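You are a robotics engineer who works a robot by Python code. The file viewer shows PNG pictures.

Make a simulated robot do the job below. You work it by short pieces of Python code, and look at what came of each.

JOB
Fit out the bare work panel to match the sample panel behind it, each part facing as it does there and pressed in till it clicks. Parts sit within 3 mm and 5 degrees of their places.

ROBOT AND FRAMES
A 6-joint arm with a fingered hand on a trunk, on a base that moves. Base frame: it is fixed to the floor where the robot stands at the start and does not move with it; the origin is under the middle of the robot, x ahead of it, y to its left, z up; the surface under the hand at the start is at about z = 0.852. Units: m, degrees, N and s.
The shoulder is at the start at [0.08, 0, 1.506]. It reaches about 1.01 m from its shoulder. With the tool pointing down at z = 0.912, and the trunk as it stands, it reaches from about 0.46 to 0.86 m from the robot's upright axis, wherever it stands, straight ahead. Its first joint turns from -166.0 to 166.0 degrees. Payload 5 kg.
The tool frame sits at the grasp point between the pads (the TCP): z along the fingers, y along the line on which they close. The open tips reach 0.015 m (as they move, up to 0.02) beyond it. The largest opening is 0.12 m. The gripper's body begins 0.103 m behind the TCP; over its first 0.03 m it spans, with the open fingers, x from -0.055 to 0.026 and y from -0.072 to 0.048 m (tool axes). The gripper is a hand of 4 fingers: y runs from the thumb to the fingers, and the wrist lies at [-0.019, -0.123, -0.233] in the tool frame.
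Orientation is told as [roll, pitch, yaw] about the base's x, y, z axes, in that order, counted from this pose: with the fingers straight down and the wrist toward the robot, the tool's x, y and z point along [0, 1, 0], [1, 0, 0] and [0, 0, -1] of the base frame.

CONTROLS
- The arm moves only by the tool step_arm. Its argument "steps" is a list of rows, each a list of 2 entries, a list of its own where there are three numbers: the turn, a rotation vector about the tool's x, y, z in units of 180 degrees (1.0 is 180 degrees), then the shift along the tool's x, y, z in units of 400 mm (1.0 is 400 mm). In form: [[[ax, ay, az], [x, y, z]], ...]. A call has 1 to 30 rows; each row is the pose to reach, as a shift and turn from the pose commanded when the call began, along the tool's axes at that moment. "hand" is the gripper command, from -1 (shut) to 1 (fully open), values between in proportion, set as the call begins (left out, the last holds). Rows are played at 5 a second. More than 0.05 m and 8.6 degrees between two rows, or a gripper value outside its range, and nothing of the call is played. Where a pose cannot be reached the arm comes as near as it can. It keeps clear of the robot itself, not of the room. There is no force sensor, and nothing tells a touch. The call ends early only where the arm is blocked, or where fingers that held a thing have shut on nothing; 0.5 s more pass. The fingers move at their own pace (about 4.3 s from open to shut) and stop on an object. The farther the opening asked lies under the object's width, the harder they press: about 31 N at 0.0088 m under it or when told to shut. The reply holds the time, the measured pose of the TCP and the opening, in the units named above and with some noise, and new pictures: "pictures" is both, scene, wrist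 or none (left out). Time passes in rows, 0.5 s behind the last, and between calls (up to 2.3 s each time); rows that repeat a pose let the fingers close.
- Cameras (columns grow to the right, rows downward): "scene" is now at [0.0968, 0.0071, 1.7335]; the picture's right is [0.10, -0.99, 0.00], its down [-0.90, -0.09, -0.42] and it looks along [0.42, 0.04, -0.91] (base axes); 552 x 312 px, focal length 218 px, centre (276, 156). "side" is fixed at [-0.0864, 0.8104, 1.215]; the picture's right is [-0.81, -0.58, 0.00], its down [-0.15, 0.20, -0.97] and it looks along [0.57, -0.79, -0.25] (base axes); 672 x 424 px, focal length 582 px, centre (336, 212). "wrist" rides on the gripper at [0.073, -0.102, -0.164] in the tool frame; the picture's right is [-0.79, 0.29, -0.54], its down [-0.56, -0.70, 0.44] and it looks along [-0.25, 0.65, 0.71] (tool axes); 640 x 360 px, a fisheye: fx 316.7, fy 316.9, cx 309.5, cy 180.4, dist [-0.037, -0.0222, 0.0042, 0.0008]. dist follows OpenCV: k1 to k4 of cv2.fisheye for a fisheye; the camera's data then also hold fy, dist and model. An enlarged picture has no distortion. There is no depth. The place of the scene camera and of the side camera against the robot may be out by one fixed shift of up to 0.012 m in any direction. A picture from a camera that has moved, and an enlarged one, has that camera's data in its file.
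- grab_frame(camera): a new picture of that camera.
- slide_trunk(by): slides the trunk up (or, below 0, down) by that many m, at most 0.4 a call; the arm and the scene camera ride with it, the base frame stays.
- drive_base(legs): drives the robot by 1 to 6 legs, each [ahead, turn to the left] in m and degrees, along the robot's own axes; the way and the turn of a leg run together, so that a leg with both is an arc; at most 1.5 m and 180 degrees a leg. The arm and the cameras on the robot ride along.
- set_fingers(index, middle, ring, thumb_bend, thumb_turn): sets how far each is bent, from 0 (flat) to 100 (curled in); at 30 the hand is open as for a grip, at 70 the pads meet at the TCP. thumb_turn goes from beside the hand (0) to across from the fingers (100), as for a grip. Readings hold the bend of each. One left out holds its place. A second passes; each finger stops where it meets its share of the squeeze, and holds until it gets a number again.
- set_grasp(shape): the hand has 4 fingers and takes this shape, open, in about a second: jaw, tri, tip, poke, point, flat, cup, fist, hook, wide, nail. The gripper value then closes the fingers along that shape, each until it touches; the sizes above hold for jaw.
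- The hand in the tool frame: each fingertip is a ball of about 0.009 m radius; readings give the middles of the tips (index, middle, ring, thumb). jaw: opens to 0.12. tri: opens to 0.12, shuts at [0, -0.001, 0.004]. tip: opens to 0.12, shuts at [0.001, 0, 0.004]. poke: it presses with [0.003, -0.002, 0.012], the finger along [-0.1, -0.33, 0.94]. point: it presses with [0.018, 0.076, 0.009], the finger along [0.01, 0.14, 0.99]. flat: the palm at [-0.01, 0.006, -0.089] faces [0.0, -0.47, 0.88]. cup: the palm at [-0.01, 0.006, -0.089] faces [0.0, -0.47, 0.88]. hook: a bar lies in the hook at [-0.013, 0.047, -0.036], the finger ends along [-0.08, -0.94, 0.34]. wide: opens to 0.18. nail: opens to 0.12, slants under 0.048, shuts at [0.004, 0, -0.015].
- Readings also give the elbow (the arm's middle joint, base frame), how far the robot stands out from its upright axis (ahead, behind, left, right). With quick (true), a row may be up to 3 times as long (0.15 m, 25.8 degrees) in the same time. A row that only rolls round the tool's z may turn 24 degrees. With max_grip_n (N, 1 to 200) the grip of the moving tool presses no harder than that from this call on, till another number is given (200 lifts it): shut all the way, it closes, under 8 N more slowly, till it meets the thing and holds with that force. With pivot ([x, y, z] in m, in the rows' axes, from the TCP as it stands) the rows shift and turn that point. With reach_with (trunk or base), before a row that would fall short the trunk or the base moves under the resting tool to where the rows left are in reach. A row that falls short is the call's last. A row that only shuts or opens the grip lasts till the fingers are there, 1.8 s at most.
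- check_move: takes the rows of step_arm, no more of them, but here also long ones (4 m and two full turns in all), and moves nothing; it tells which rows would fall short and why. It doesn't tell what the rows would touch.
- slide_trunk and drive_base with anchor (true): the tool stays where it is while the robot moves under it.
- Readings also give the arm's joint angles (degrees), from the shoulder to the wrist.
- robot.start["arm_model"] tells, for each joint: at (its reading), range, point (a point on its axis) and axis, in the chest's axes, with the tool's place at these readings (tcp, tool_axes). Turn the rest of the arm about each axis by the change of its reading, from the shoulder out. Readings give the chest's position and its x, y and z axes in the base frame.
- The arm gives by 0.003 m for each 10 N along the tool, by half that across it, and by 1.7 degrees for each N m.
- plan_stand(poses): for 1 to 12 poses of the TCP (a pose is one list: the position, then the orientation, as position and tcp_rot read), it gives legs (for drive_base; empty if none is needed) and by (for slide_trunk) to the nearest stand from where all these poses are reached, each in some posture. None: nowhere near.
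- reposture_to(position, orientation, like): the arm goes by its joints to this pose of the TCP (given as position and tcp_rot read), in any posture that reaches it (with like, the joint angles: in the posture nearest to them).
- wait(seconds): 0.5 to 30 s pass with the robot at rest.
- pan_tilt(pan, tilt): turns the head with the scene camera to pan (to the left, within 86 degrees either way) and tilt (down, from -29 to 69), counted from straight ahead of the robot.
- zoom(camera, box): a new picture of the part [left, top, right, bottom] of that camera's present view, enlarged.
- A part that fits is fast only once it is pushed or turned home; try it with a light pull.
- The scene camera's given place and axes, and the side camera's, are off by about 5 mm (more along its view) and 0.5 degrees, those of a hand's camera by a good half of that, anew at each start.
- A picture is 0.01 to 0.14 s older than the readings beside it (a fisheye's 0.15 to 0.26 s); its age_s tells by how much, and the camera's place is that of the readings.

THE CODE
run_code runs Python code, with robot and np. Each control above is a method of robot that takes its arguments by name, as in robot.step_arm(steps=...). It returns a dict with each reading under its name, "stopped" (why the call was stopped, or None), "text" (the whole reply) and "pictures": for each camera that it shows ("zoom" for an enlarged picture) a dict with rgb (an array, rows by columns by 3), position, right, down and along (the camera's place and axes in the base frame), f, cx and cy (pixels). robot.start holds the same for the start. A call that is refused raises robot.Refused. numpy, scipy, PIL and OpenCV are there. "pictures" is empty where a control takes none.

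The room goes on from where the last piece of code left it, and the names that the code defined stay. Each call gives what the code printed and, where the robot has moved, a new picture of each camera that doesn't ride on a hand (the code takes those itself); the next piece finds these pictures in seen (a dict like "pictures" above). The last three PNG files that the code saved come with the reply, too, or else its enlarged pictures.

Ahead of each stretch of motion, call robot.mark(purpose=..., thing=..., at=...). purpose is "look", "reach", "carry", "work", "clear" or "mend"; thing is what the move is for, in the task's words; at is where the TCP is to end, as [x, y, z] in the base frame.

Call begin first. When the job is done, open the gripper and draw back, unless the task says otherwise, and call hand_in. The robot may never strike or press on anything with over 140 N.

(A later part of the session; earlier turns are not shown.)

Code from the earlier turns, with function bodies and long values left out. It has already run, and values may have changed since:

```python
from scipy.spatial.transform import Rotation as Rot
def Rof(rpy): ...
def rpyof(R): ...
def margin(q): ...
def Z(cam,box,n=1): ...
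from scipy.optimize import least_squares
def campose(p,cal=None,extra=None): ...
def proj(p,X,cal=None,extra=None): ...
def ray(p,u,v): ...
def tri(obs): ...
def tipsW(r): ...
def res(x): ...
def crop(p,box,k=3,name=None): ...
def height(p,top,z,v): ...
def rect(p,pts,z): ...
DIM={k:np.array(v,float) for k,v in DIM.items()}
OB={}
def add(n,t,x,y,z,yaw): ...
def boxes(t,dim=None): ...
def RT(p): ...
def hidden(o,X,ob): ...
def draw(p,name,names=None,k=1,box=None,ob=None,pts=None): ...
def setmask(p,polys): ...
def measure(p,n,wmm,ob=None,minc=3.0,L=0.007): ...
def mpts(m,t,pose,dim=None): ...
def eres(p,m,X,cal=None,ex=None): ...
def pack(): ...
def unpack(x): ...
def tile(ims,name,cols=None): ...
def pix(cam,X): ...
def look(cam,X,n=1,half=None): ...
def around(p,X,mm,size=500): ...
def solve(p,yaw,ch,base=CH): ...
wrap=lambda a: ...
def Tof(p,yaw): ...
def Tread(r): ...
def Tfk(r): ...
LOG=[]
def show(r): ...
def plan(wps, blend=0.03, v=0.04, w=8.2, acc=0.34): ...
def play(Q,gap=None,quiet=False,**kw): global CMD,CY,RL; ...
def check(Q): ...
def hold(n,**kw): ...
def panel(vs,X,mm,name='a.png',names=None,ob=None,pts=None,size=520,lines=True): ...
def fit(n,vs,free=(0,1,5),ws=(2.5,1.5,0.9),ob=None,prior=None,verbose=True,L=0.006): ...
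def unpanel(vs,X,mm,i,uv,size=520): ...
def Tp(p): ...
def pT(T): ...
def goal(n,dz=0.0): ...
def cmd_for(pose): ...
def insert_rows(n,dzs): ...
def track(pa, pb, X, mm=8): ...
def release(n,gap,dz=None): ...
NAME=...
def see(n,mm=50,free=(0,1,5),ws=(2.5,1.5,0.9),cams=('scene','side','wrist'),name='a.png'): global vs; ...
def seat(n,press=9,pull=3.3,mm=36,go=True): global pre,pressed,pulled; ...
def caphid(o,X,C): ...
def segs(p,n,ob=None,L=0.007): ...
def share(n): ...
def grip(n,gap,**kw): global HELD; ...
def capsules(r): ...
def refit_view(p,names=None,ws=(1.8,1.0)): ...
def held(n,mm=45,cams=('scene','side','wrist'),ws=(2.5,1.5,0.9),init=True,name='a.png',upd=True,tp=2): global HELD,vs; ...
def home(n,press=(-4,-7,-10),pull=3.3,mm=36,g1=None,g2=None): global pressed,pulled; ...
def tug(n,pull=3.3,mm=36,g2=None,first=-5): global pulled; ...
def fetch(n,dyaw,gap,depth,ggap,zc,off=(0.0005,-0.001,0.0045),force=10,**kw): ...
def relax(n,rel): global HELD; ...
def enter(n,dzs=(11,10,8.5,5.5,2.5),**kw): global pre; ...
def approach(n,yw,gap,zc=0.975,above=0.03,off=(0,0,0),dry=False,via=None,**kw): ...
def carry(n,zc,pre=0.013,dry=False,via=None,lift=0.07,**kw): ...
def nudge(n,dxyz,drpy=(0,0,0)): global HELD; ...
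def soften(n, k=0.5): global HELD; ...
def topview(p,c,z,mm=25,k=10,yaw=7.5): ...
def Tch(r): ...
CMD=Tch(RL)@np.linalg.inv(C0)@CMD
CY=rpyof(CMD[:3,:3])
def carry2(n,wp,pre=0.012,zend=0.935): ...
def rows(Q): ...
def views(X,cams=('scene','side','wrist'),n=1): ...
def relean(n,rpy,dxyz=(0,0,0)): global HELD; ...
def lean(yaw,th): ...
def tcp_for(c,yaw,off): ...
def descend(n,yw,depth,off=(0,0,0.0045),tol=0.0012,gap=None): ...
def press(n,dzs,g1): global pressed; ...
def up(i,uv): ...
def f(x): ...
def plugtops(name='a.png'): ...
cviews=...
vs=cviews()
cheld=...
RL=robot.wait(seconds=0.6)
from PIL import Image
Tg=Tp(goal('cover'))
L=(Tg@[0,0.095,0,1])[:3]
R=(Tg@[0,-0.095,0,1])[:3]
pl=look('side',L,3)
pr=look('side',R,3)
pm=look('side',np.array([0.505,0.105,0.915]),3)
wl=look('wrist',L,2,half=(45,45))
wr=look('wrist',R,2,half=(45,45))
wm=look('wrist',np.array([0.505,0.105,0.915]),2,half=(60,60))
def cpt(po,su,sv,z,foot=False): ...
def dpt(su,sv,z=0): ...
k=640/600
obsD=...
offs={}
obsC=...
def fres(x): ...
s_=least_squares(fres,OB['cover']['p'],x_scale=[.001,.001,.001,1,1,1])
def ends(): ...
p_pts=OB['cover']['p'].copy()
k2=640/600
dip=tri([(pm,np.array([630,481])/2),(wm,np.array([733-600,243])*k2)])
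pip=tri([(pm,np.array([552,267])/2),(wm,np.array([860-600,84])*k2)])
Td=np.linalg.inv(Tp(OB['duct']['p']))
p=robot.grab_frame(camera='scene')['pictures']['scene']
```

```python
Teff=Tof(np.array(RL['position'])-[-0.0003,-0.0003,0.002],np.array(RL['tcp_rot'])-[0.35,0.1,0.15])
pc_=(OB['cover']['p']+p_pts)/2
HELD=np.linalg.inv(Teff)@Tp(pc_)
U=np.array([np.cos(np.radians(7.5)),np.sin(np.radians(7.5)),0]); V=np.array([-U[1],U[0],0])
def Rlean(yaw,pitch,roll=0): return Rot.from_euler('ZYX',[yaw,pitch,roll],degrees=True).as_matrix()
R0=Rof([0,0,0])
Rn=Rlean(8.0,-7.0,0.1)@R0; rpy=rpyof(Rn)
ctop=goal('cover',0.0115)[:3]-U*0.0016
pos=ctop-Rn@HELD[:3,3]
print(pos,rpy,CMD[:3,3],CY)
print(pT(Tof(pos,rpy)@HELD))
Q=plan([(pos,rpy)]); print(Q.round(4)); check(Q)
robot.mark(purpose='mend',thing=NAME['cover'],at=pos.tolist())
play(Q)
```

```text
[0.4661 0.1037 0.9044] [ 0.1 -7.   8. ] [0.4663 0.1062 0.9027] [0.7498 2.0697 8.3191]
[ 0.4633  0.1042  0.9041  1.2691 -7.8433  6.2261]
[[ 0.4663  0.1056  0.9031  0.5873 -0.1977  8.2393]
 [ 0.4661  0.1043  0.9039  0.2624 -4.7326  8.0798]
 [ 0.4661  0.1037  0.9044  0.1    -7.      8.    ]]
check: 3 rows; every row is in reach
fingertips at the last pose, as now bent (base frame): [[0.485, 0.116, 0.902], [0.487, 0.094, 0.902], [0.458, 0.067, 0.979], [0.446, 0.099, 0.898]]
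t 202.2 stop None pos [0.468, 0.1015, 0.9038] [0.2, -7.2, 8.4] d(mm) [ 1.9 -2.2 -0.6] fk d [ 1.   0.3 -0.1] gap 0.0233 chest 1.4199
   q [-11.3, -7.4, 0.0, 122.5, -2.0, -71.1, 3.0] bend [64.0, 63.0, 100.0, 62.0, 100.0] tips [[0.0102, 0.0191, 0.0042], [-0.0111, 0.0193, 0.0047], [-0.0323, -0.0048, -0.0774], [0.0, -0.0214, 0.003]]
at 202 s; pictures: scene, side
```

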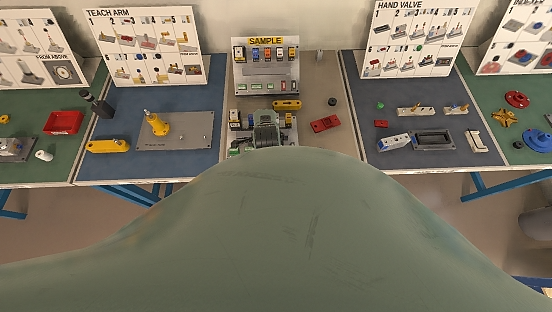

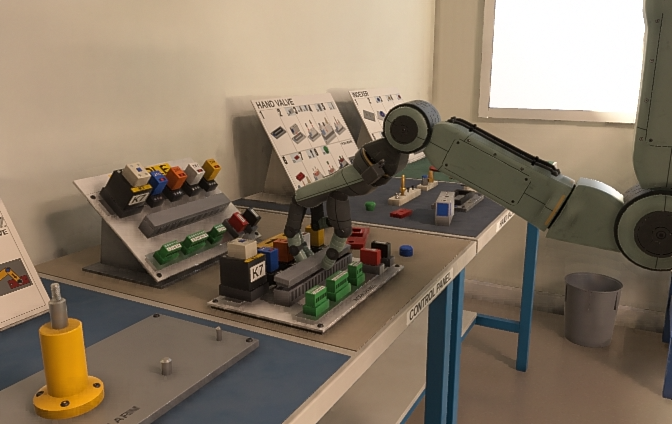

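```python
r=robot.grab_frame(camera='side'); print({k:v for k,v in r.items() if k not in ('pictures','text')})
print(RL['chest position'],RL['chest axes'],RL['elbow'])
cheld(init=True,upd=False,ws=(3,2,1.2,0.9)); ends()
```

```text
{'stopped': None, 'taken': ''}
[-0.0629, 0.0011, 1.4199] [[1.0, 0.0005, -0.0002], [-0.0005, 1.0, 0.0], [0.0002, 0.0, 1.0]] [0.0045, -0.0015, 1.0115]
  wrist refit 119 [-0.1 -0.2 -2.6  0.  -0.2 -1.6]
cover [ 0.4648  0.1024  0.9027 -0.0352 -8.3273  7.1957] n [('scene', 19), ('side', 42), ('wrist', 23)] med 0.57 sd [0.2  0.12 0.13 0.08 0.54 0.12] chg [ 1.5 -1.7 -1.4 -1.3 -0.5  1. ]
  ends u,v,z (mm): left [ 0.2 -1.9 10.1] right [-0.9 -1.9 10.2] ang [-0.04 -8.33 -0.3 ]
  top ends u,v,z (mm): left [ 0.2 -1.9 10.1] right [-0.9 -1.9 10.2] ang [-0.04 -8.33 -0.3 ]
  foot ends vs rim: left [ 2.2 -1.9  4.1] right [ 1.1 -1.9  4.2]
at 202 s; pictures: a.png, b.png, c.png
```

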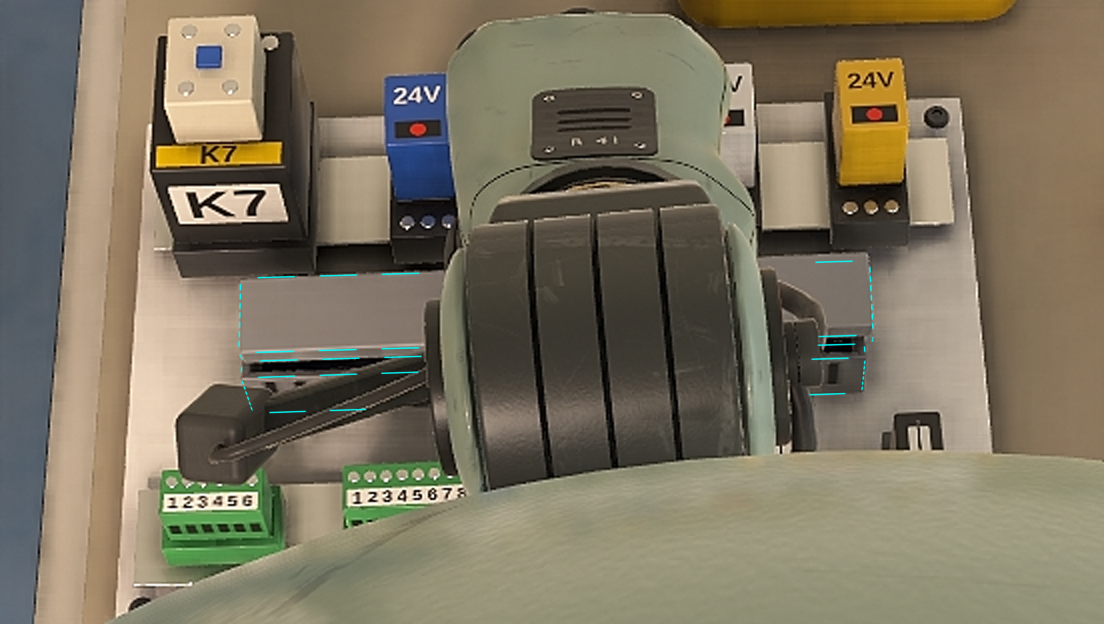

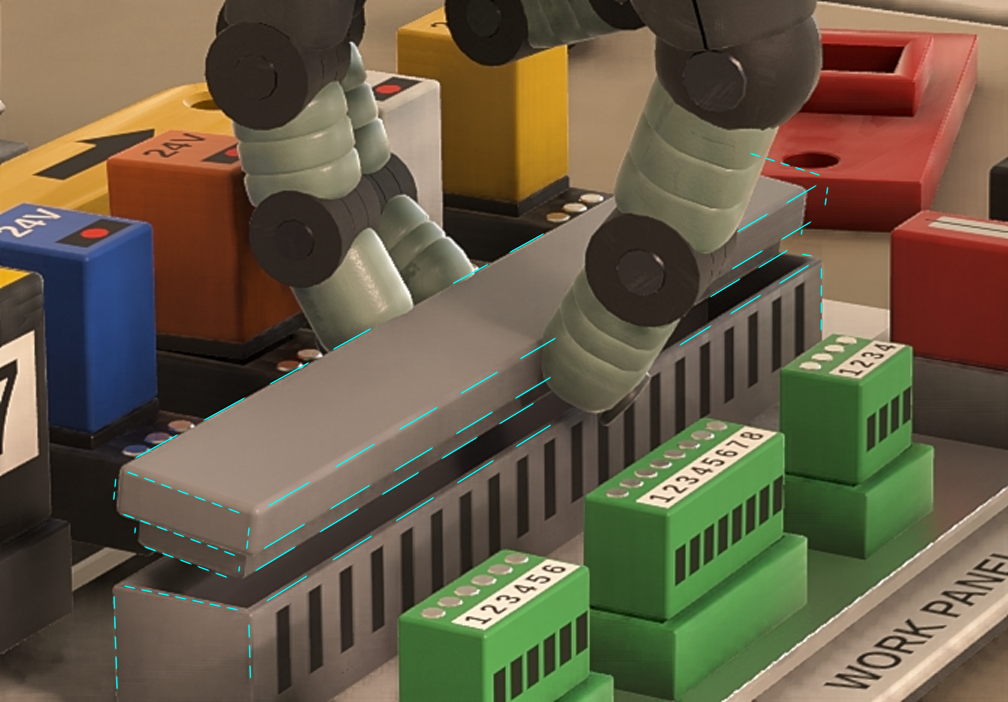

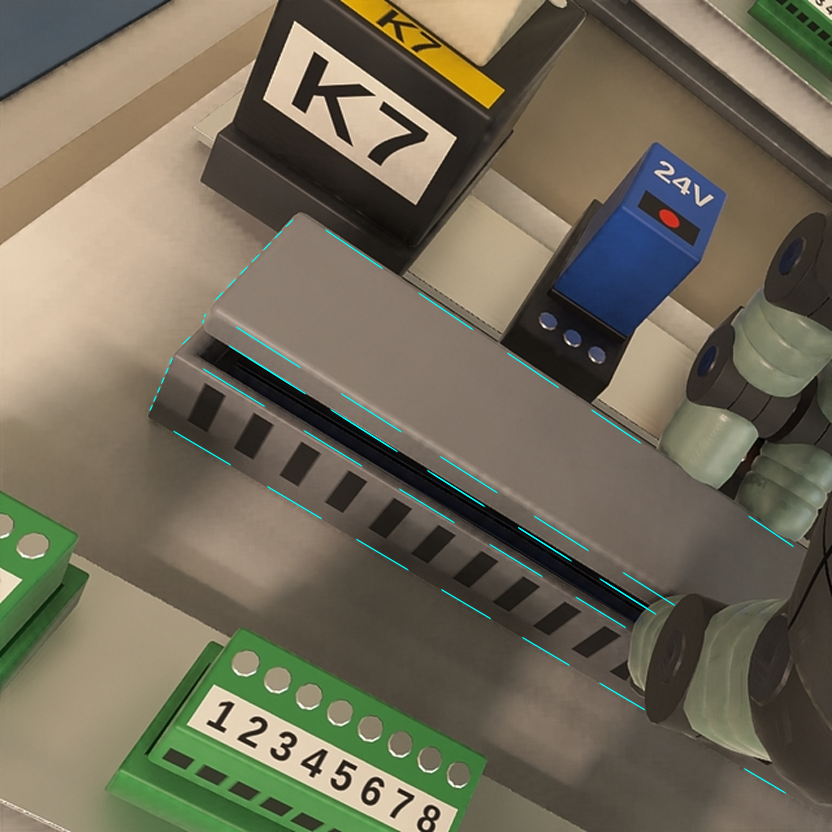

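```python
def ptfit(obs,pr=None):
    p0=OB['cover']['p'].copy()
    def fr(x): return np.concatenate([(np.array(uv)/k-proj(p,cpt(x,*c)))/s for p,k,s,c,uv in obs])
    s_=least_squares(fr,p0,x_scale=[.001,.001,.001,1,1,1]); print(s_.x.round(4), s_.fun.round(1)); OB['cover']['p']=s_.x.copy(); ends()
sc,sd,wr_=vs
ptfit([(sd,1.5,1,c,uv) for c,uv in [((1,1,0),(121,467)),((-1,1,0),(254,511)),((1,1,-7.6),(116,513)),((-1,1,-7.6),(248,556)),((-1,-1,0),(806,186)),((-1,-1,-7.6),(802,225)),((-1,-1,-13.6,True),(779,250))]]
 +[(wr_,1.3,1.5,c,uv) for c,uv in [((1,1,0),(299,210)),((-1,1,-7.6),(203,327))]]
 +[(sc,2,1,c,uv) for c,uv in [((1,1,0),(240,280)),((1,-1,0),(869,252))]])
p_pts=OB['cover']['p'].copy()
cheld(init=False,upd=False,ws=(1.2,0.9)); ends()
```

```text
[ 0.4672  0.1026  0.9015  0.8971 -7.0362  8.6307] [ 1.9 -0.6 -0.1 -0.6  1.   1.6 -1.4  0.7 -0.3 -0.3  0.1  1.5  0.1 -1.2  0.2 -1.4  0.5 -1.2 -0.1  0.6  0.7 -0.2]
  top ends u,v,z (mm): left [-0.2 -2.1 10.5] right [ 4.3 -2.1  7.3] ang [ 0.9  -7.04  1.13]
  foot ends vs rim: left [ 1.6 -1.9  4.5] right [ 5.9 -1.8  1.4]
  wrist refit 124 [ 0.1 -0.6 -2.3  0.1 -0.1 -1.4]
cover [ 0.4668  0.1027  0.9012  0.8856 -8.6488  8.4291] n [('scene', 19), ('side', 41), ('wrist', 24)] med 0.3 sd [0.13 0.1  0.12 0.07 0.44 0.08] chg [-0.4  0.2 -0.3 -0.  -1.6 -0.2]
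  ends u,v,z (mm): left [-0.2 -1.9 10.2] right [ 3.6 -1.8  7. ] ang [ 0.89 -8.65  0.93]
  top ends u,v,z (mm): left [-0.2 -1.9 10.2] right [ 3.6 -1.8  7. ] ang [ 0.89 -8.65  0.93]
  foot ends vs rim: left [ 1.9 -1.6  4.2] right [ 5.6 -1.6  1.2]
at 202 s; pictures: a.png, b.png, c.png
```

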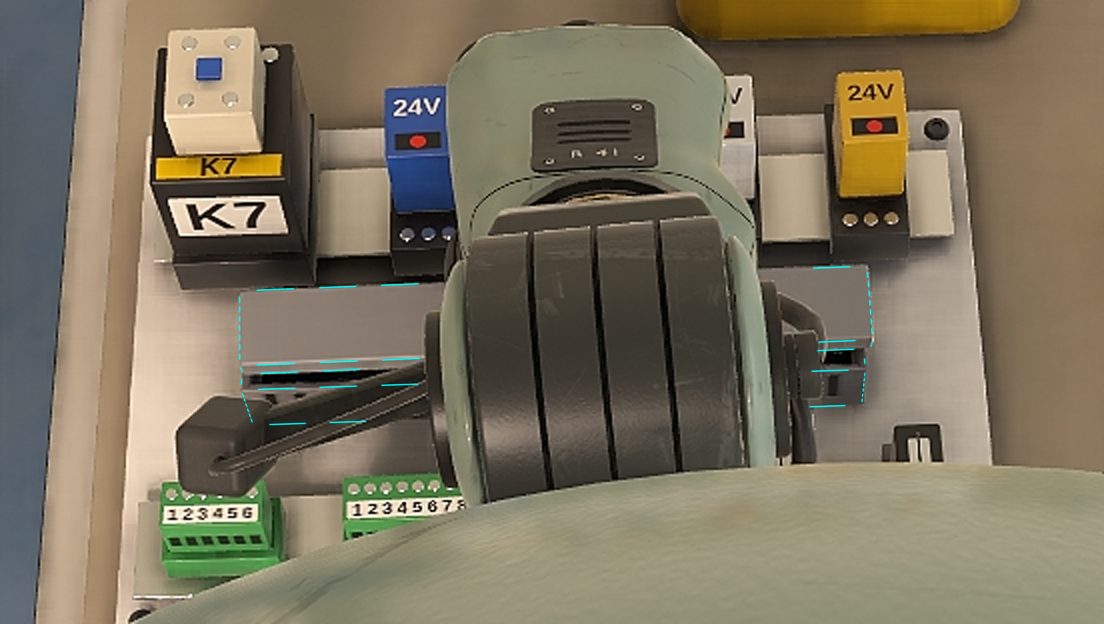

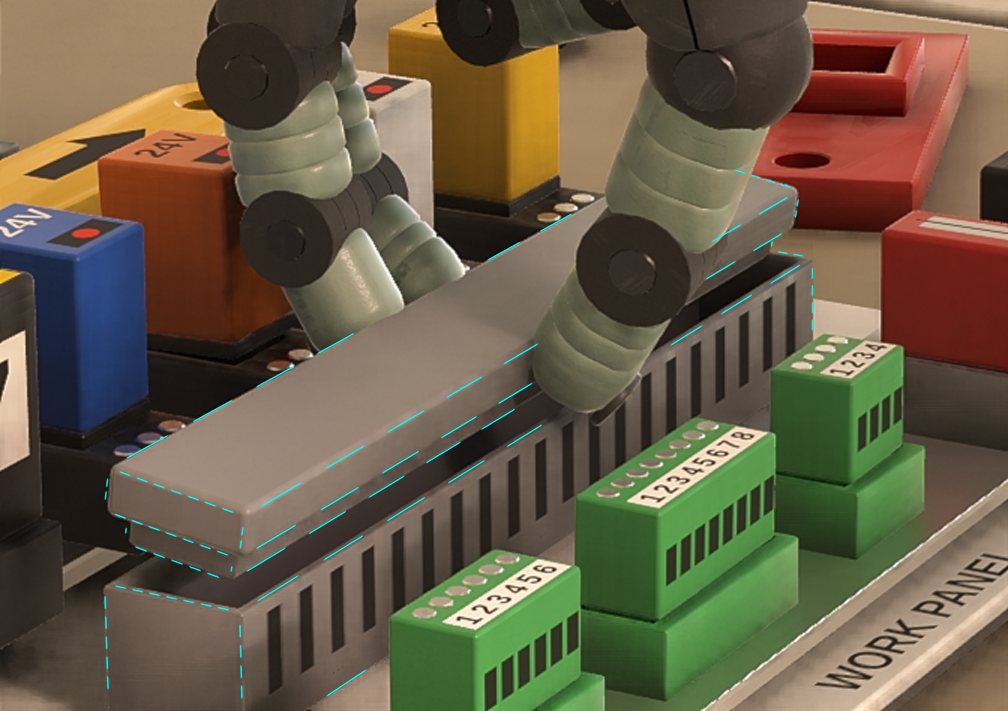

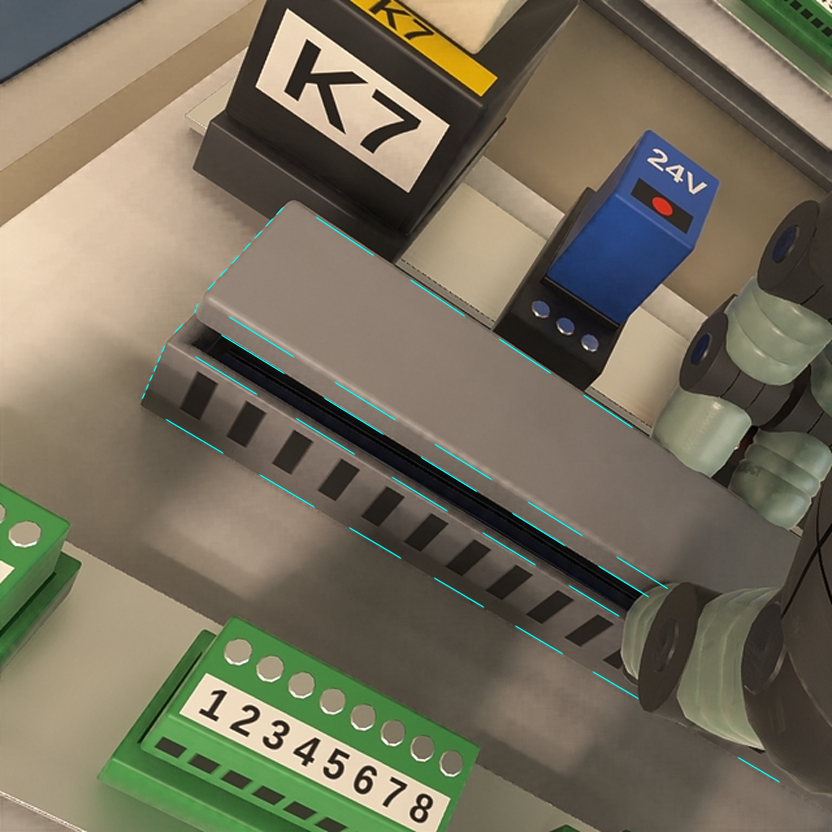

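```python
pc_=(OB['cover']['p']*2+p_pts)/3
HELD=np.linalg.inv(CMD)@Tp(pc_)
def covpose(dz,pitch=-8.0,du=0,dv=0,roll=0,yaw=0):
    # dz: height (mm) of the foot's bottom centre over the rim
    R=Rlean(7.5+yaw,pitch,roll); T=np.eye(4); T[:3,:3]=R
    T[:3,3]=OB['duct']['p'][:3]+U*du/1000+V*dv/1000+[0,0,dz/1000]-R@[0,0,-0.0136]
    return pT(T)
print(np.allclose(Tp(covpose(3))[:3,:3],Rlean(7.5,-8),atol=1e-6))
pos,rpy=cmd_for(covpose(3.2,du=0.2)); print(pos,rpy,CMD[:3,3],CY)
Q=np.linspace(np.r_[CMD[:3,3],CY],np.r_[pos,rpy],3)[1:]; check(Q)
robot.mark(purpose='carry',thing=NAME['cover'],at=cmd_for(covpose(-3))[0].tolist())
play(Q)
cheld(init=True,upd=False,ws=(2,1.2,0.9)); ends()
```

```text
True
[0.4623 0.1053 0.9048] [-0.7882 -6.8965  6.9865] [0.4661 0.1037 0.9044] [ 0.1 -7.   8. ]
check: 2 rows; every row is in reach
fingertips at the last pose, as now bent (base frame): [[0.481, 0.117, 0.902], [0.485, 0.095, 0.902], [0.453, 0.07, 0.98], [0.443, 0.101, 0.899]]
t 202.8 stop None pos [0.4634, 0.1035, 0.9039] [-0.3, -7.1, 7.3] d(mm) [ 1.1 -1.8 -0.9] fk d [ 1.2 -0.4  0.7] gap 0.0235 chest 1.4199
   q [-12.5, -7.8, 0.0, 123.1, -4.1, -71.4, 4.9] bend [63.0, 63.0, 100.0, 62.0, 100.0] tips [[0.0107, 0.0195, 0.0047], [-0.0113, 0.0187, 0.0043], [-0.0323, -0.0048, -0.0774], [0.0, -0.0214, 0.003]]
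  wrist refit 115 [ 0.4 -0.3 -2.1  0.2  0.1 -0.8]
cover [ 0.4628  0.1037  0.9018 -0.0872 -9.0753  6.8513] n [('scene', 18), ('side', 43), ('wrist', 15)] med 0.58 sd [0.18 0.19 0.14 0.08 0.46 0.09] chg [-0.4 -0.5  0.  -0.1 -1.1 -0.6]
  ends u,v,z (mm): left [-0.9 -0.4  9.1] right [-3.3 -0.4  9.4] ang [-0.09 -9.08 -0.65]
  top ends u,v,z (mm): left [-0.9 -0.4  9.1] right [-3.3 -0.4  9.4] ang [-0.09 -9.08 -0.65]
  foot ends vs rim: left [ 1.2 -0.5  3.1] right [-1.1 -0.5  3.4]
at 203 s; pictures: scene, side, a.png, b.png, c.png
```

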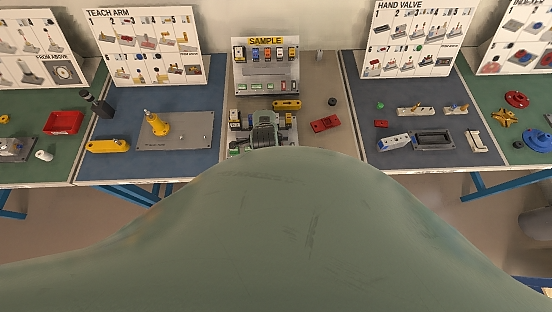

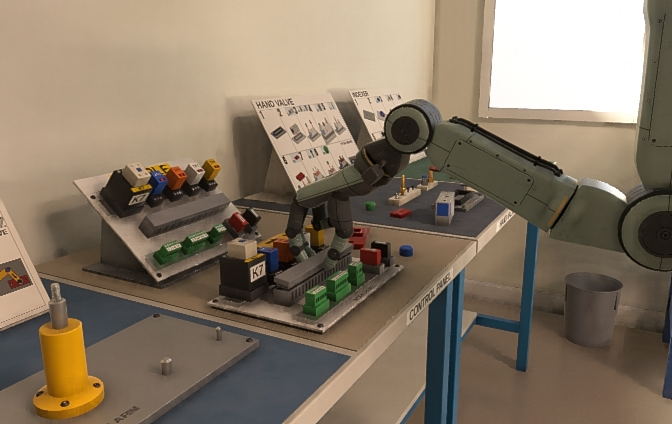

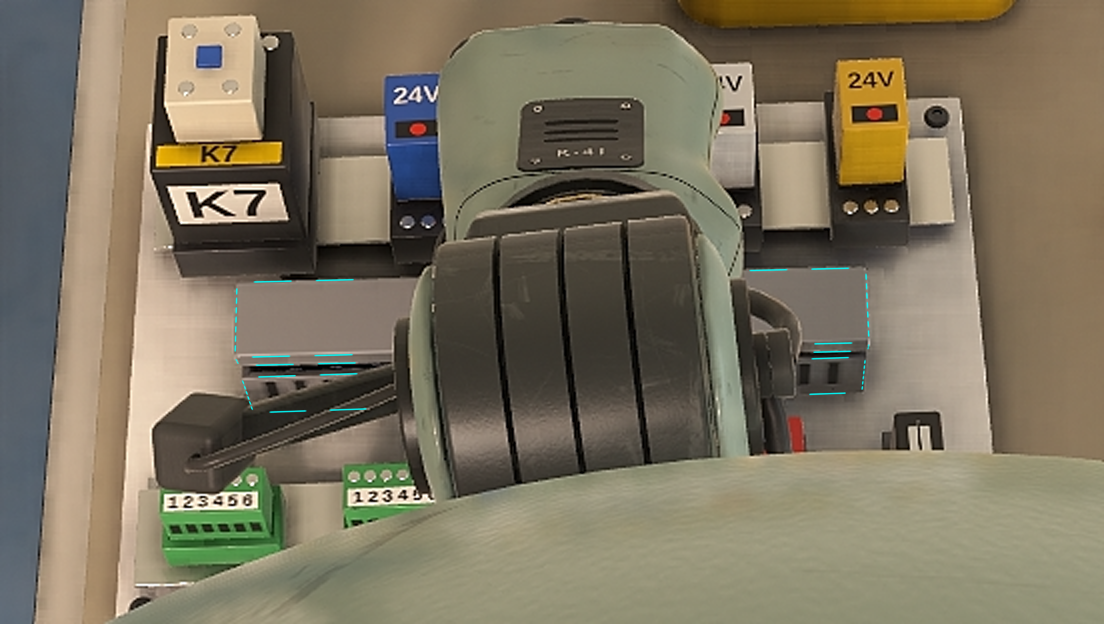

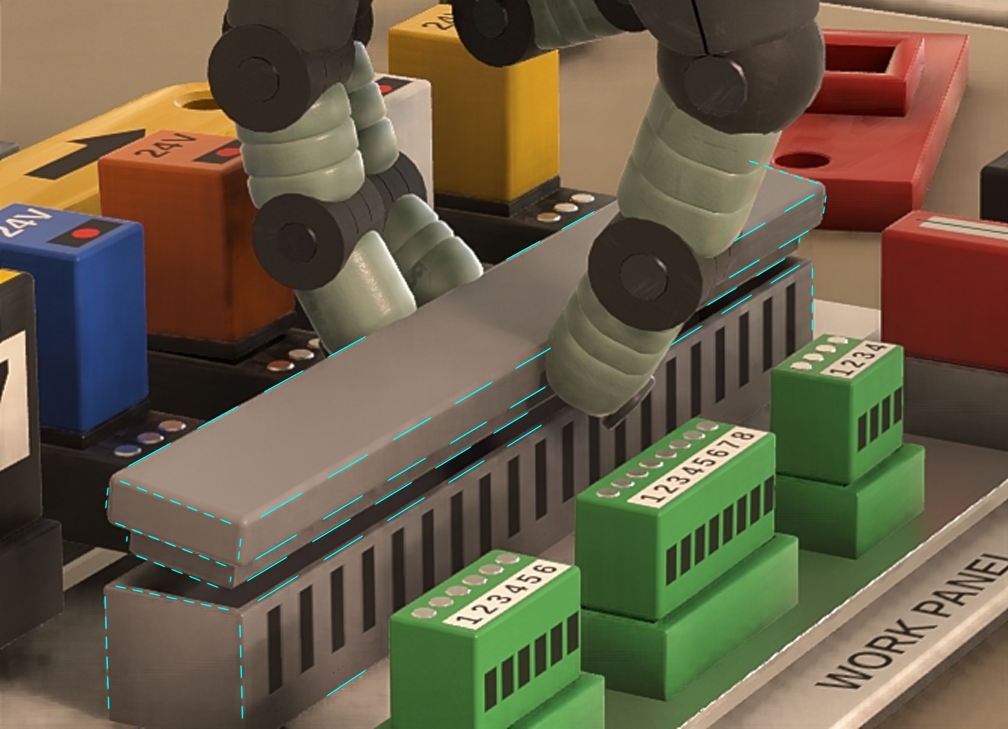

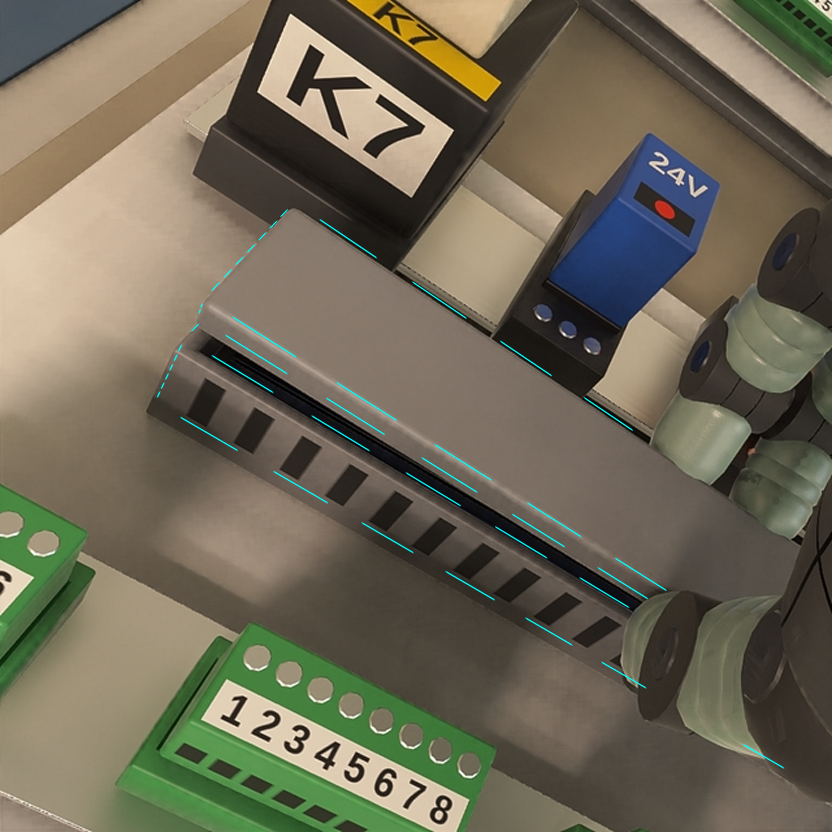

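```python
def cfit(ws=(1.5,1.0,0.9),rw=(3.5,2,1.0),dr=True):
    global vs
    vs=cviews(); refit_view(vs[2],ws=rw); fit('cover',vs,free=range(6),prior=[0.005,0.005,0.003,3,2,5],ws=ws); ends()
    if dr:
        for p,nm in zip(vs,'abc'): draw(p,nm+'.png',names=['cover','duct'],k={'scene':2,'side':1.5,'wrist':1.3}[p['cam']])
cfit(dr=False); cfit()
pl=look('side',L,3); pr=look('side',R,3)
tile([draw(q,None,names=['cover','duct'],k=k_,box=b_) for q,X in ((pl,(Tg@[0,0.1,-0.002,1])[:3]),(pr,(Tg@[0,-0.1,-0.002,1])[:3])) for b_,k_ in [around(q,X,22,800)]],'a.png')
```

```text
wrist refit 116 [ 7.9 -1.5  4.5  1.6  1.2 -2.5]
cover [ 0.4626  0.1039  0.9019 -0.083  -9.1927  6.8384] n [('scene', 19), ('side', 43), ('wrist', 24)] med 0.64 sd [0.18 0.14 0.14 0.08 0.44 0.09] chg [-0.2  0.2  0.1  0.  -0.1 -0. ]
  top ends u,v,z (mm): left [-1.1 -0.2  9.2] right [-3.5 -0.2  9.5] ang [-0.08 -9.19 -0.66]
  foot ends vs rim: left [ 1.1 -0.3  3.3] right [-1.3 -0.2  3.5]
  wrist refit 118 [ 7.7 -0.9  3.6  1.6  1.1 -2.7]
cover [ 0.4627  0.1039  0.9019 -0.0681 -9.3373  6.8284] n [('scene', 19), ('side', 42), ('wrist', 19)] med 0.55 sd [0.16 0.12 0.14 0.09 0.45 0.08] chg [ 0.1  0.  -0.1  0.  -0.1 -0. ]
  top ends u,v,z (mm): left [-1.  -0.2  9.2] right [-3.4 -0.2  9.4] ang [-0.07 -9.34 -0.67]
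  foot ends vs rim: left [ 1.2 -0.2  3.2] right [-1.2 -0.2  3.5]
at 203 s; pictures: b.png, c.png, a.png
```

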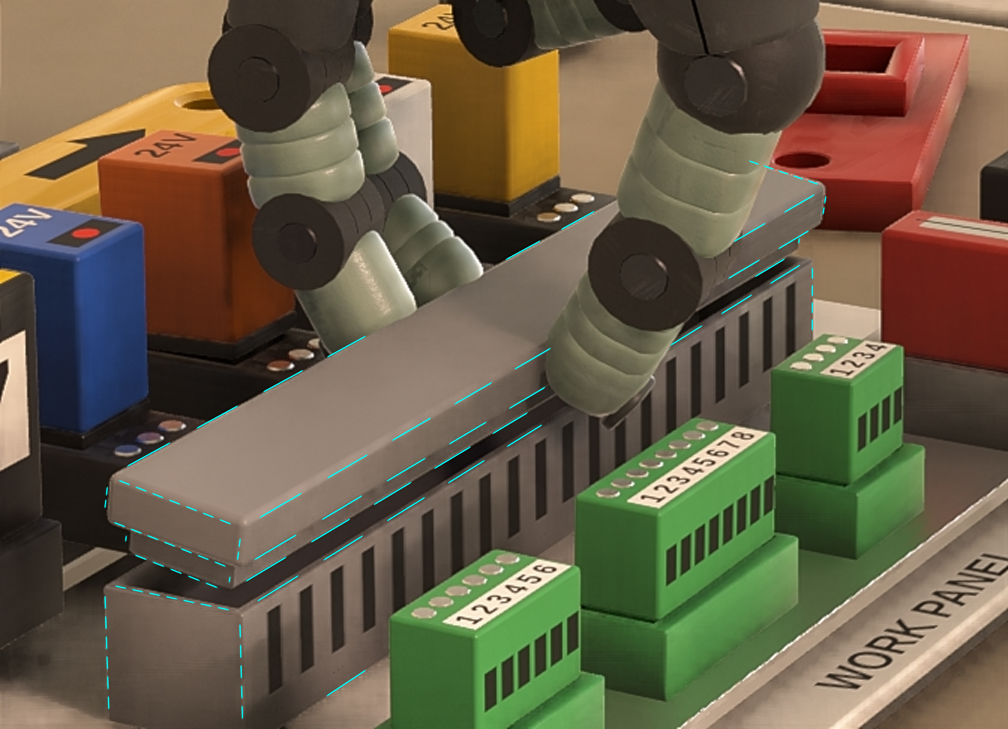

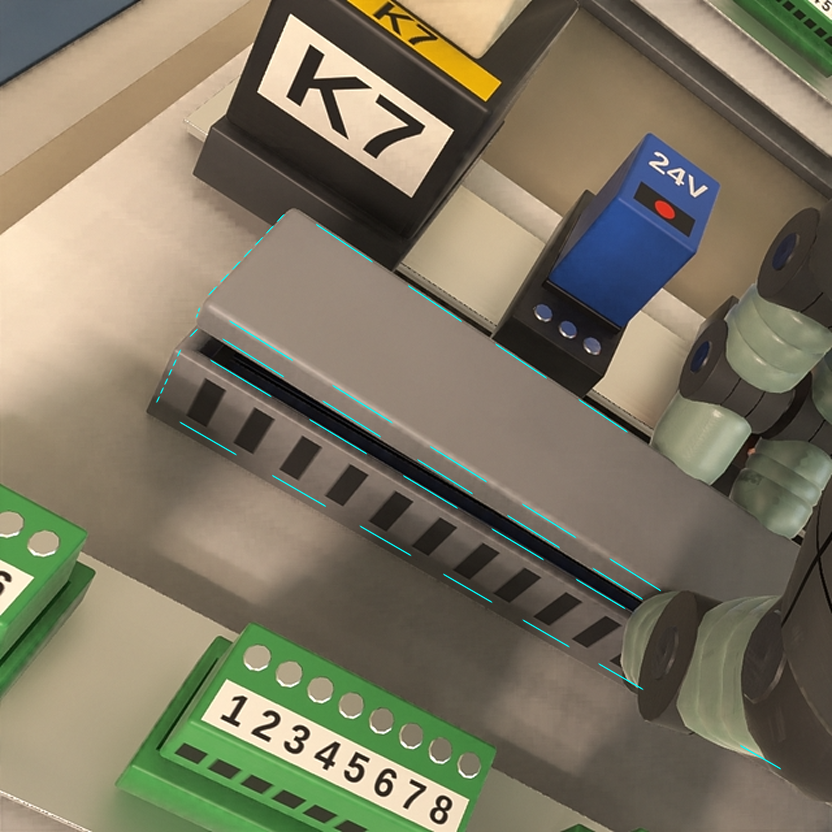

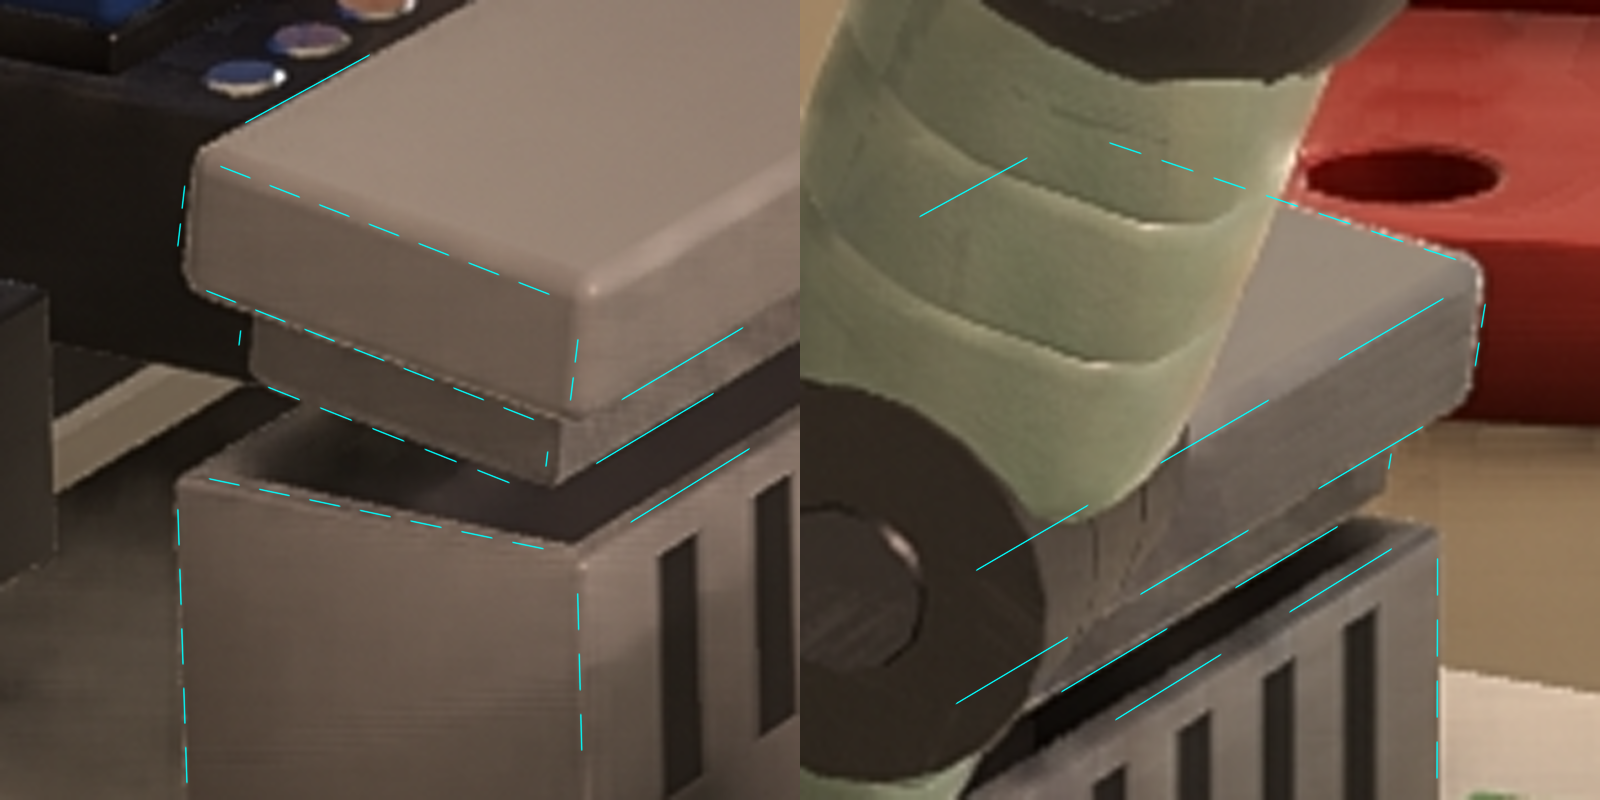

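```python
HELD=np.linalg.inv(CMD)@Tp(covpose(3.4,pitch=-8,du=-0.15,dv=-0.2,yaw=-0.45,roll=0.0))
Q=np.array([np.r_[cmd_for(covpose(dz,du=du))] for dz,du in ((2.2,0),(-0.5,0.1),(-3.3,0.4))]); print(Q.round(4)); check(Q)
robot.mark(purpose='carry',thing=NAME['cover'],at=Q[-1,:3].tolist())
play(Q); print(RL['chest position'])
OB['cover']['p']=pT(CMD@HELD); cfit(ws=(2,1.2,0.9))
def endviews(name='a.png',lines=True):
    global pl,pr
    pl=look('side',L,3); pr=look('side',R,3)
    tile([(draw(q,None,names=['cover','duct'],k=k_,box=b_) if lines else crop(q,b_,k_)['rgb']) for q,X in ((pl,(Tg@[0,0.1,-0.002,1])[:3]),(pr,(Tg@[0,-0.1,-0.002,1])[:3])) for b_,k_ in [around(q,X,22,800)]],name)
endviews()
```

```text
[[ 0.4625  0.1055  0.9036 -0.7882 -6.8965  7.4365]
 [ 0.4626  0.1055  0.9009 -0.7882 -6.8965  7.4365]
 [ 0.4629  0.1055  0.8981 -0.7882 -6.8965  7.4365]]
check: 3 rows; every row is in reach
fingertips at the last pose, as now bent (base frame): [[0.483, 0.118, 0.896], [0.485, 0.096, 0.896], [0.454, 0.07, 0.974], [0.444, 0.101, 0.892]]
t 203.8 stop None pos [0.4639, 0.1043, 0.8964] [-0.3, -6.9, 7.3] d(mm) [ 1.  -1.2 -1.7] fk d [ 0.1 -0.8  0.2] gap 0.0239 chest 1.42
   q [-12.5, -8.1, 0.0, 122.2, -4.1, -70.4, 5.0] bend [63.0, 63.0, 100.0, 62.0, 100.0] tips [[0.0107, 0.0195, 0.0047], [-0.0113, 0.0193, 0.0042], [-0.0323, -0.0048, -0.0774], [0.0, -0.0198, 0.0034]]
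[-0.063, 0.0012, 1.42]
  wrist refit 139 [ 0.5  1.8 -0.8  1.6 -0.3 -1.1]
cover [ 0.4639  0.1044  0.895  -0.3833 -6.759   7.2983] n [('scene', 19), ('side', 33), ('wrist', 19)] med 0.46 sd [0.18 0.1  0.17 0.11 0.41 0.11] chg [ 0.5  0.3 -0.2 -0.4  1.2 -0.2]
  top ends u,v,z (mm): left [-0.5  0.2  1.7] right [-1.4  0.2  3.1] ang [-0.38 -6.76 -0.2 ]
  foot ends vs rim: left [ 1.1  0.1 -4.2] right [ 0.2  0.1 -2.9]
at 204 s; pictures: scene, side, b.png, c.png, a.png
```

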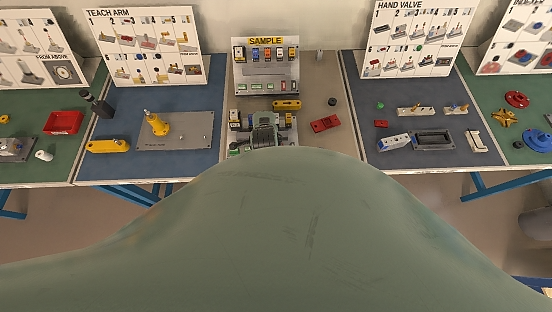

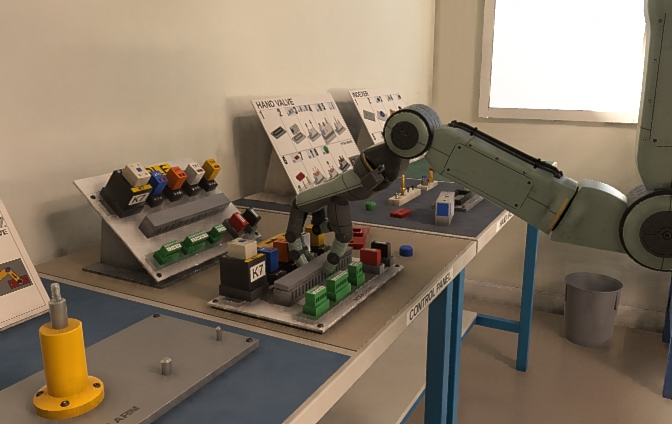

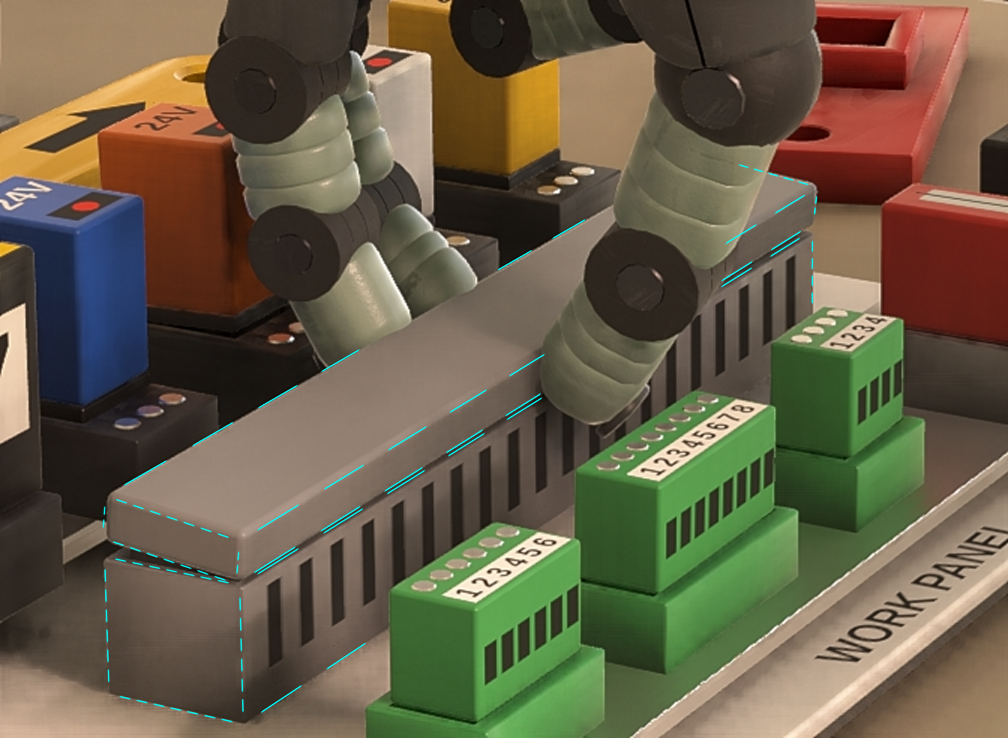

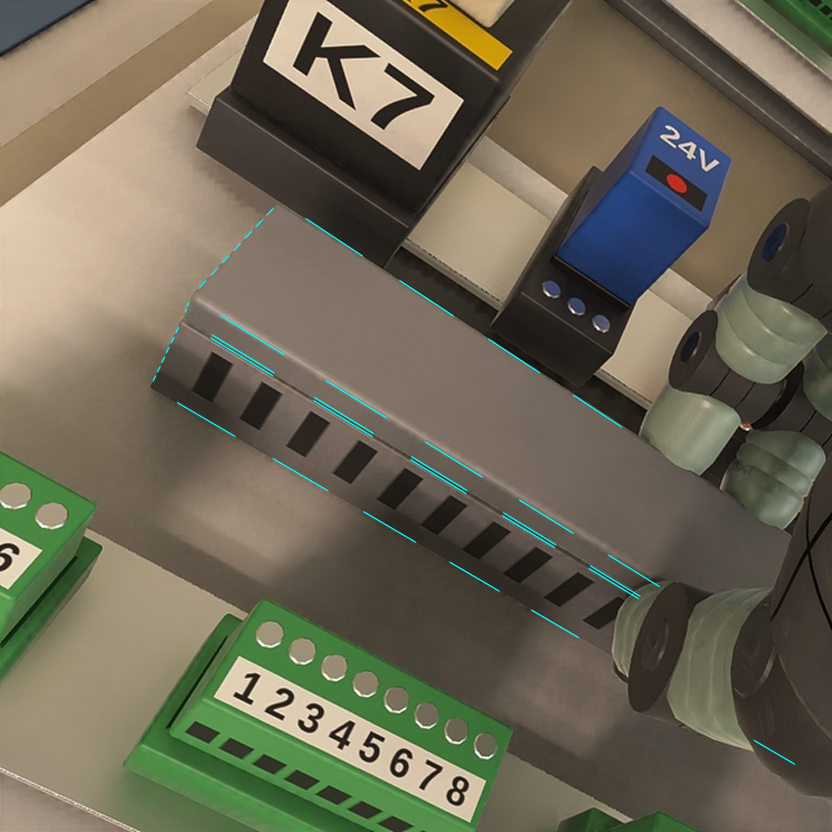

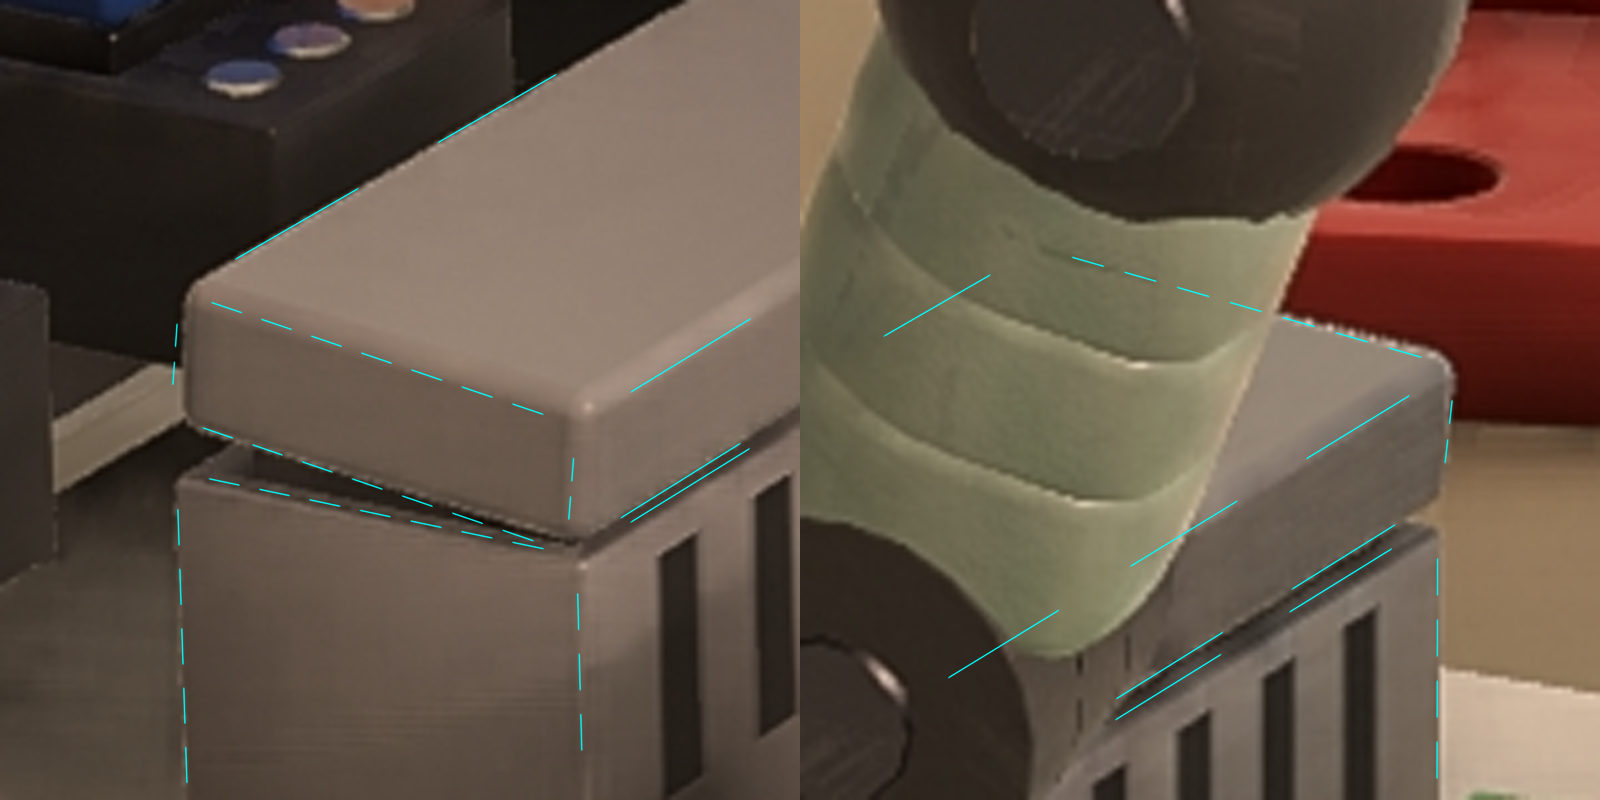

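```python
C_in=np.r_[CMD[:3,3],CY].copy(); pre_l,pre_r=pl,pr
Q=np.array([C_in+[0,0,-d/1000,0,0,0] for d in (3,7,10.5,12.5)]); check(Q)
robot.mark(purpose='work',thing=NAME['cover'],at=(C_in[:3]-[0,0,0.004]).tolist())
play(Q,max_grip_n=25); print(RL['chest position']); print(tipsW(RL).round(4))
OB['cover']['p']=goal('cover'); cfit(ws=(2,1.2,0.9)); endviews()
```

```text
check: 4 rows; every row is in reach
fingertips at the last pose, as now bent (base frame): [[0.483, 0.118, 0.883], [0.486, 0.096, 0.884], [0.454, 0.07, 0.961], [0.445, 0.102, 0.88]]
t 205.0 stop None pos [0.4635, 0.1048, 0.8944] [-0.5, -7.3, 7.8] d(mm) [ 0.6 -0.7  8.8] fk d [ 1.4 -0.5  9.4] gap 0.0231 chest 1.4192
   q [-12.6, -8.1, 0.0, 121.4, -4.1, -69.2, 4.6] bend [62.0, 63.0, 100.0, 62.0, 100.0] tips [[0.0112, 0.0198, 0.0051], [-0.013, 0.0199, 0.0034], [-0.0323, -0.0048, -0.0774], [-0.0008, -0.0199, 0.0029]]
[-0.0654, -0.0, 1.4192]
[[0.4821 0.1186 0.8918]
 [0.4852 0.0946 0.8937]
 [0.4533 0.0715 0.9708]
 [0.4444 0.1014 0.889 ]]
  wrist refit 140 [-2.3  2.7  7.5 -0.3 -0.8 -0.7]
cover [ 0.4646  0.1045  0.8935 -0.3296 -4.2728  7.2801] n [('scene', 20), ('side', 28), ('wrist', 14)] med 0.45 sd [0.14 0.09 0.15 0.09 0.43 0.08] chg [-0.3  0.1  0.9 -0.3 -4.3 -0.2]
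  top ends u,v,z (mm): left [0.2 0.2 0.3] right [-0.7  0.2  1.5] ang [-0.33 -4.27 -0.22]
  foot ends vs rim: left [ 1.2  0.1 -5.7] right [ 0.3  0.1 -4.6]
at 205 s; pictures: scene, side, b.png, c.png, a.png
```

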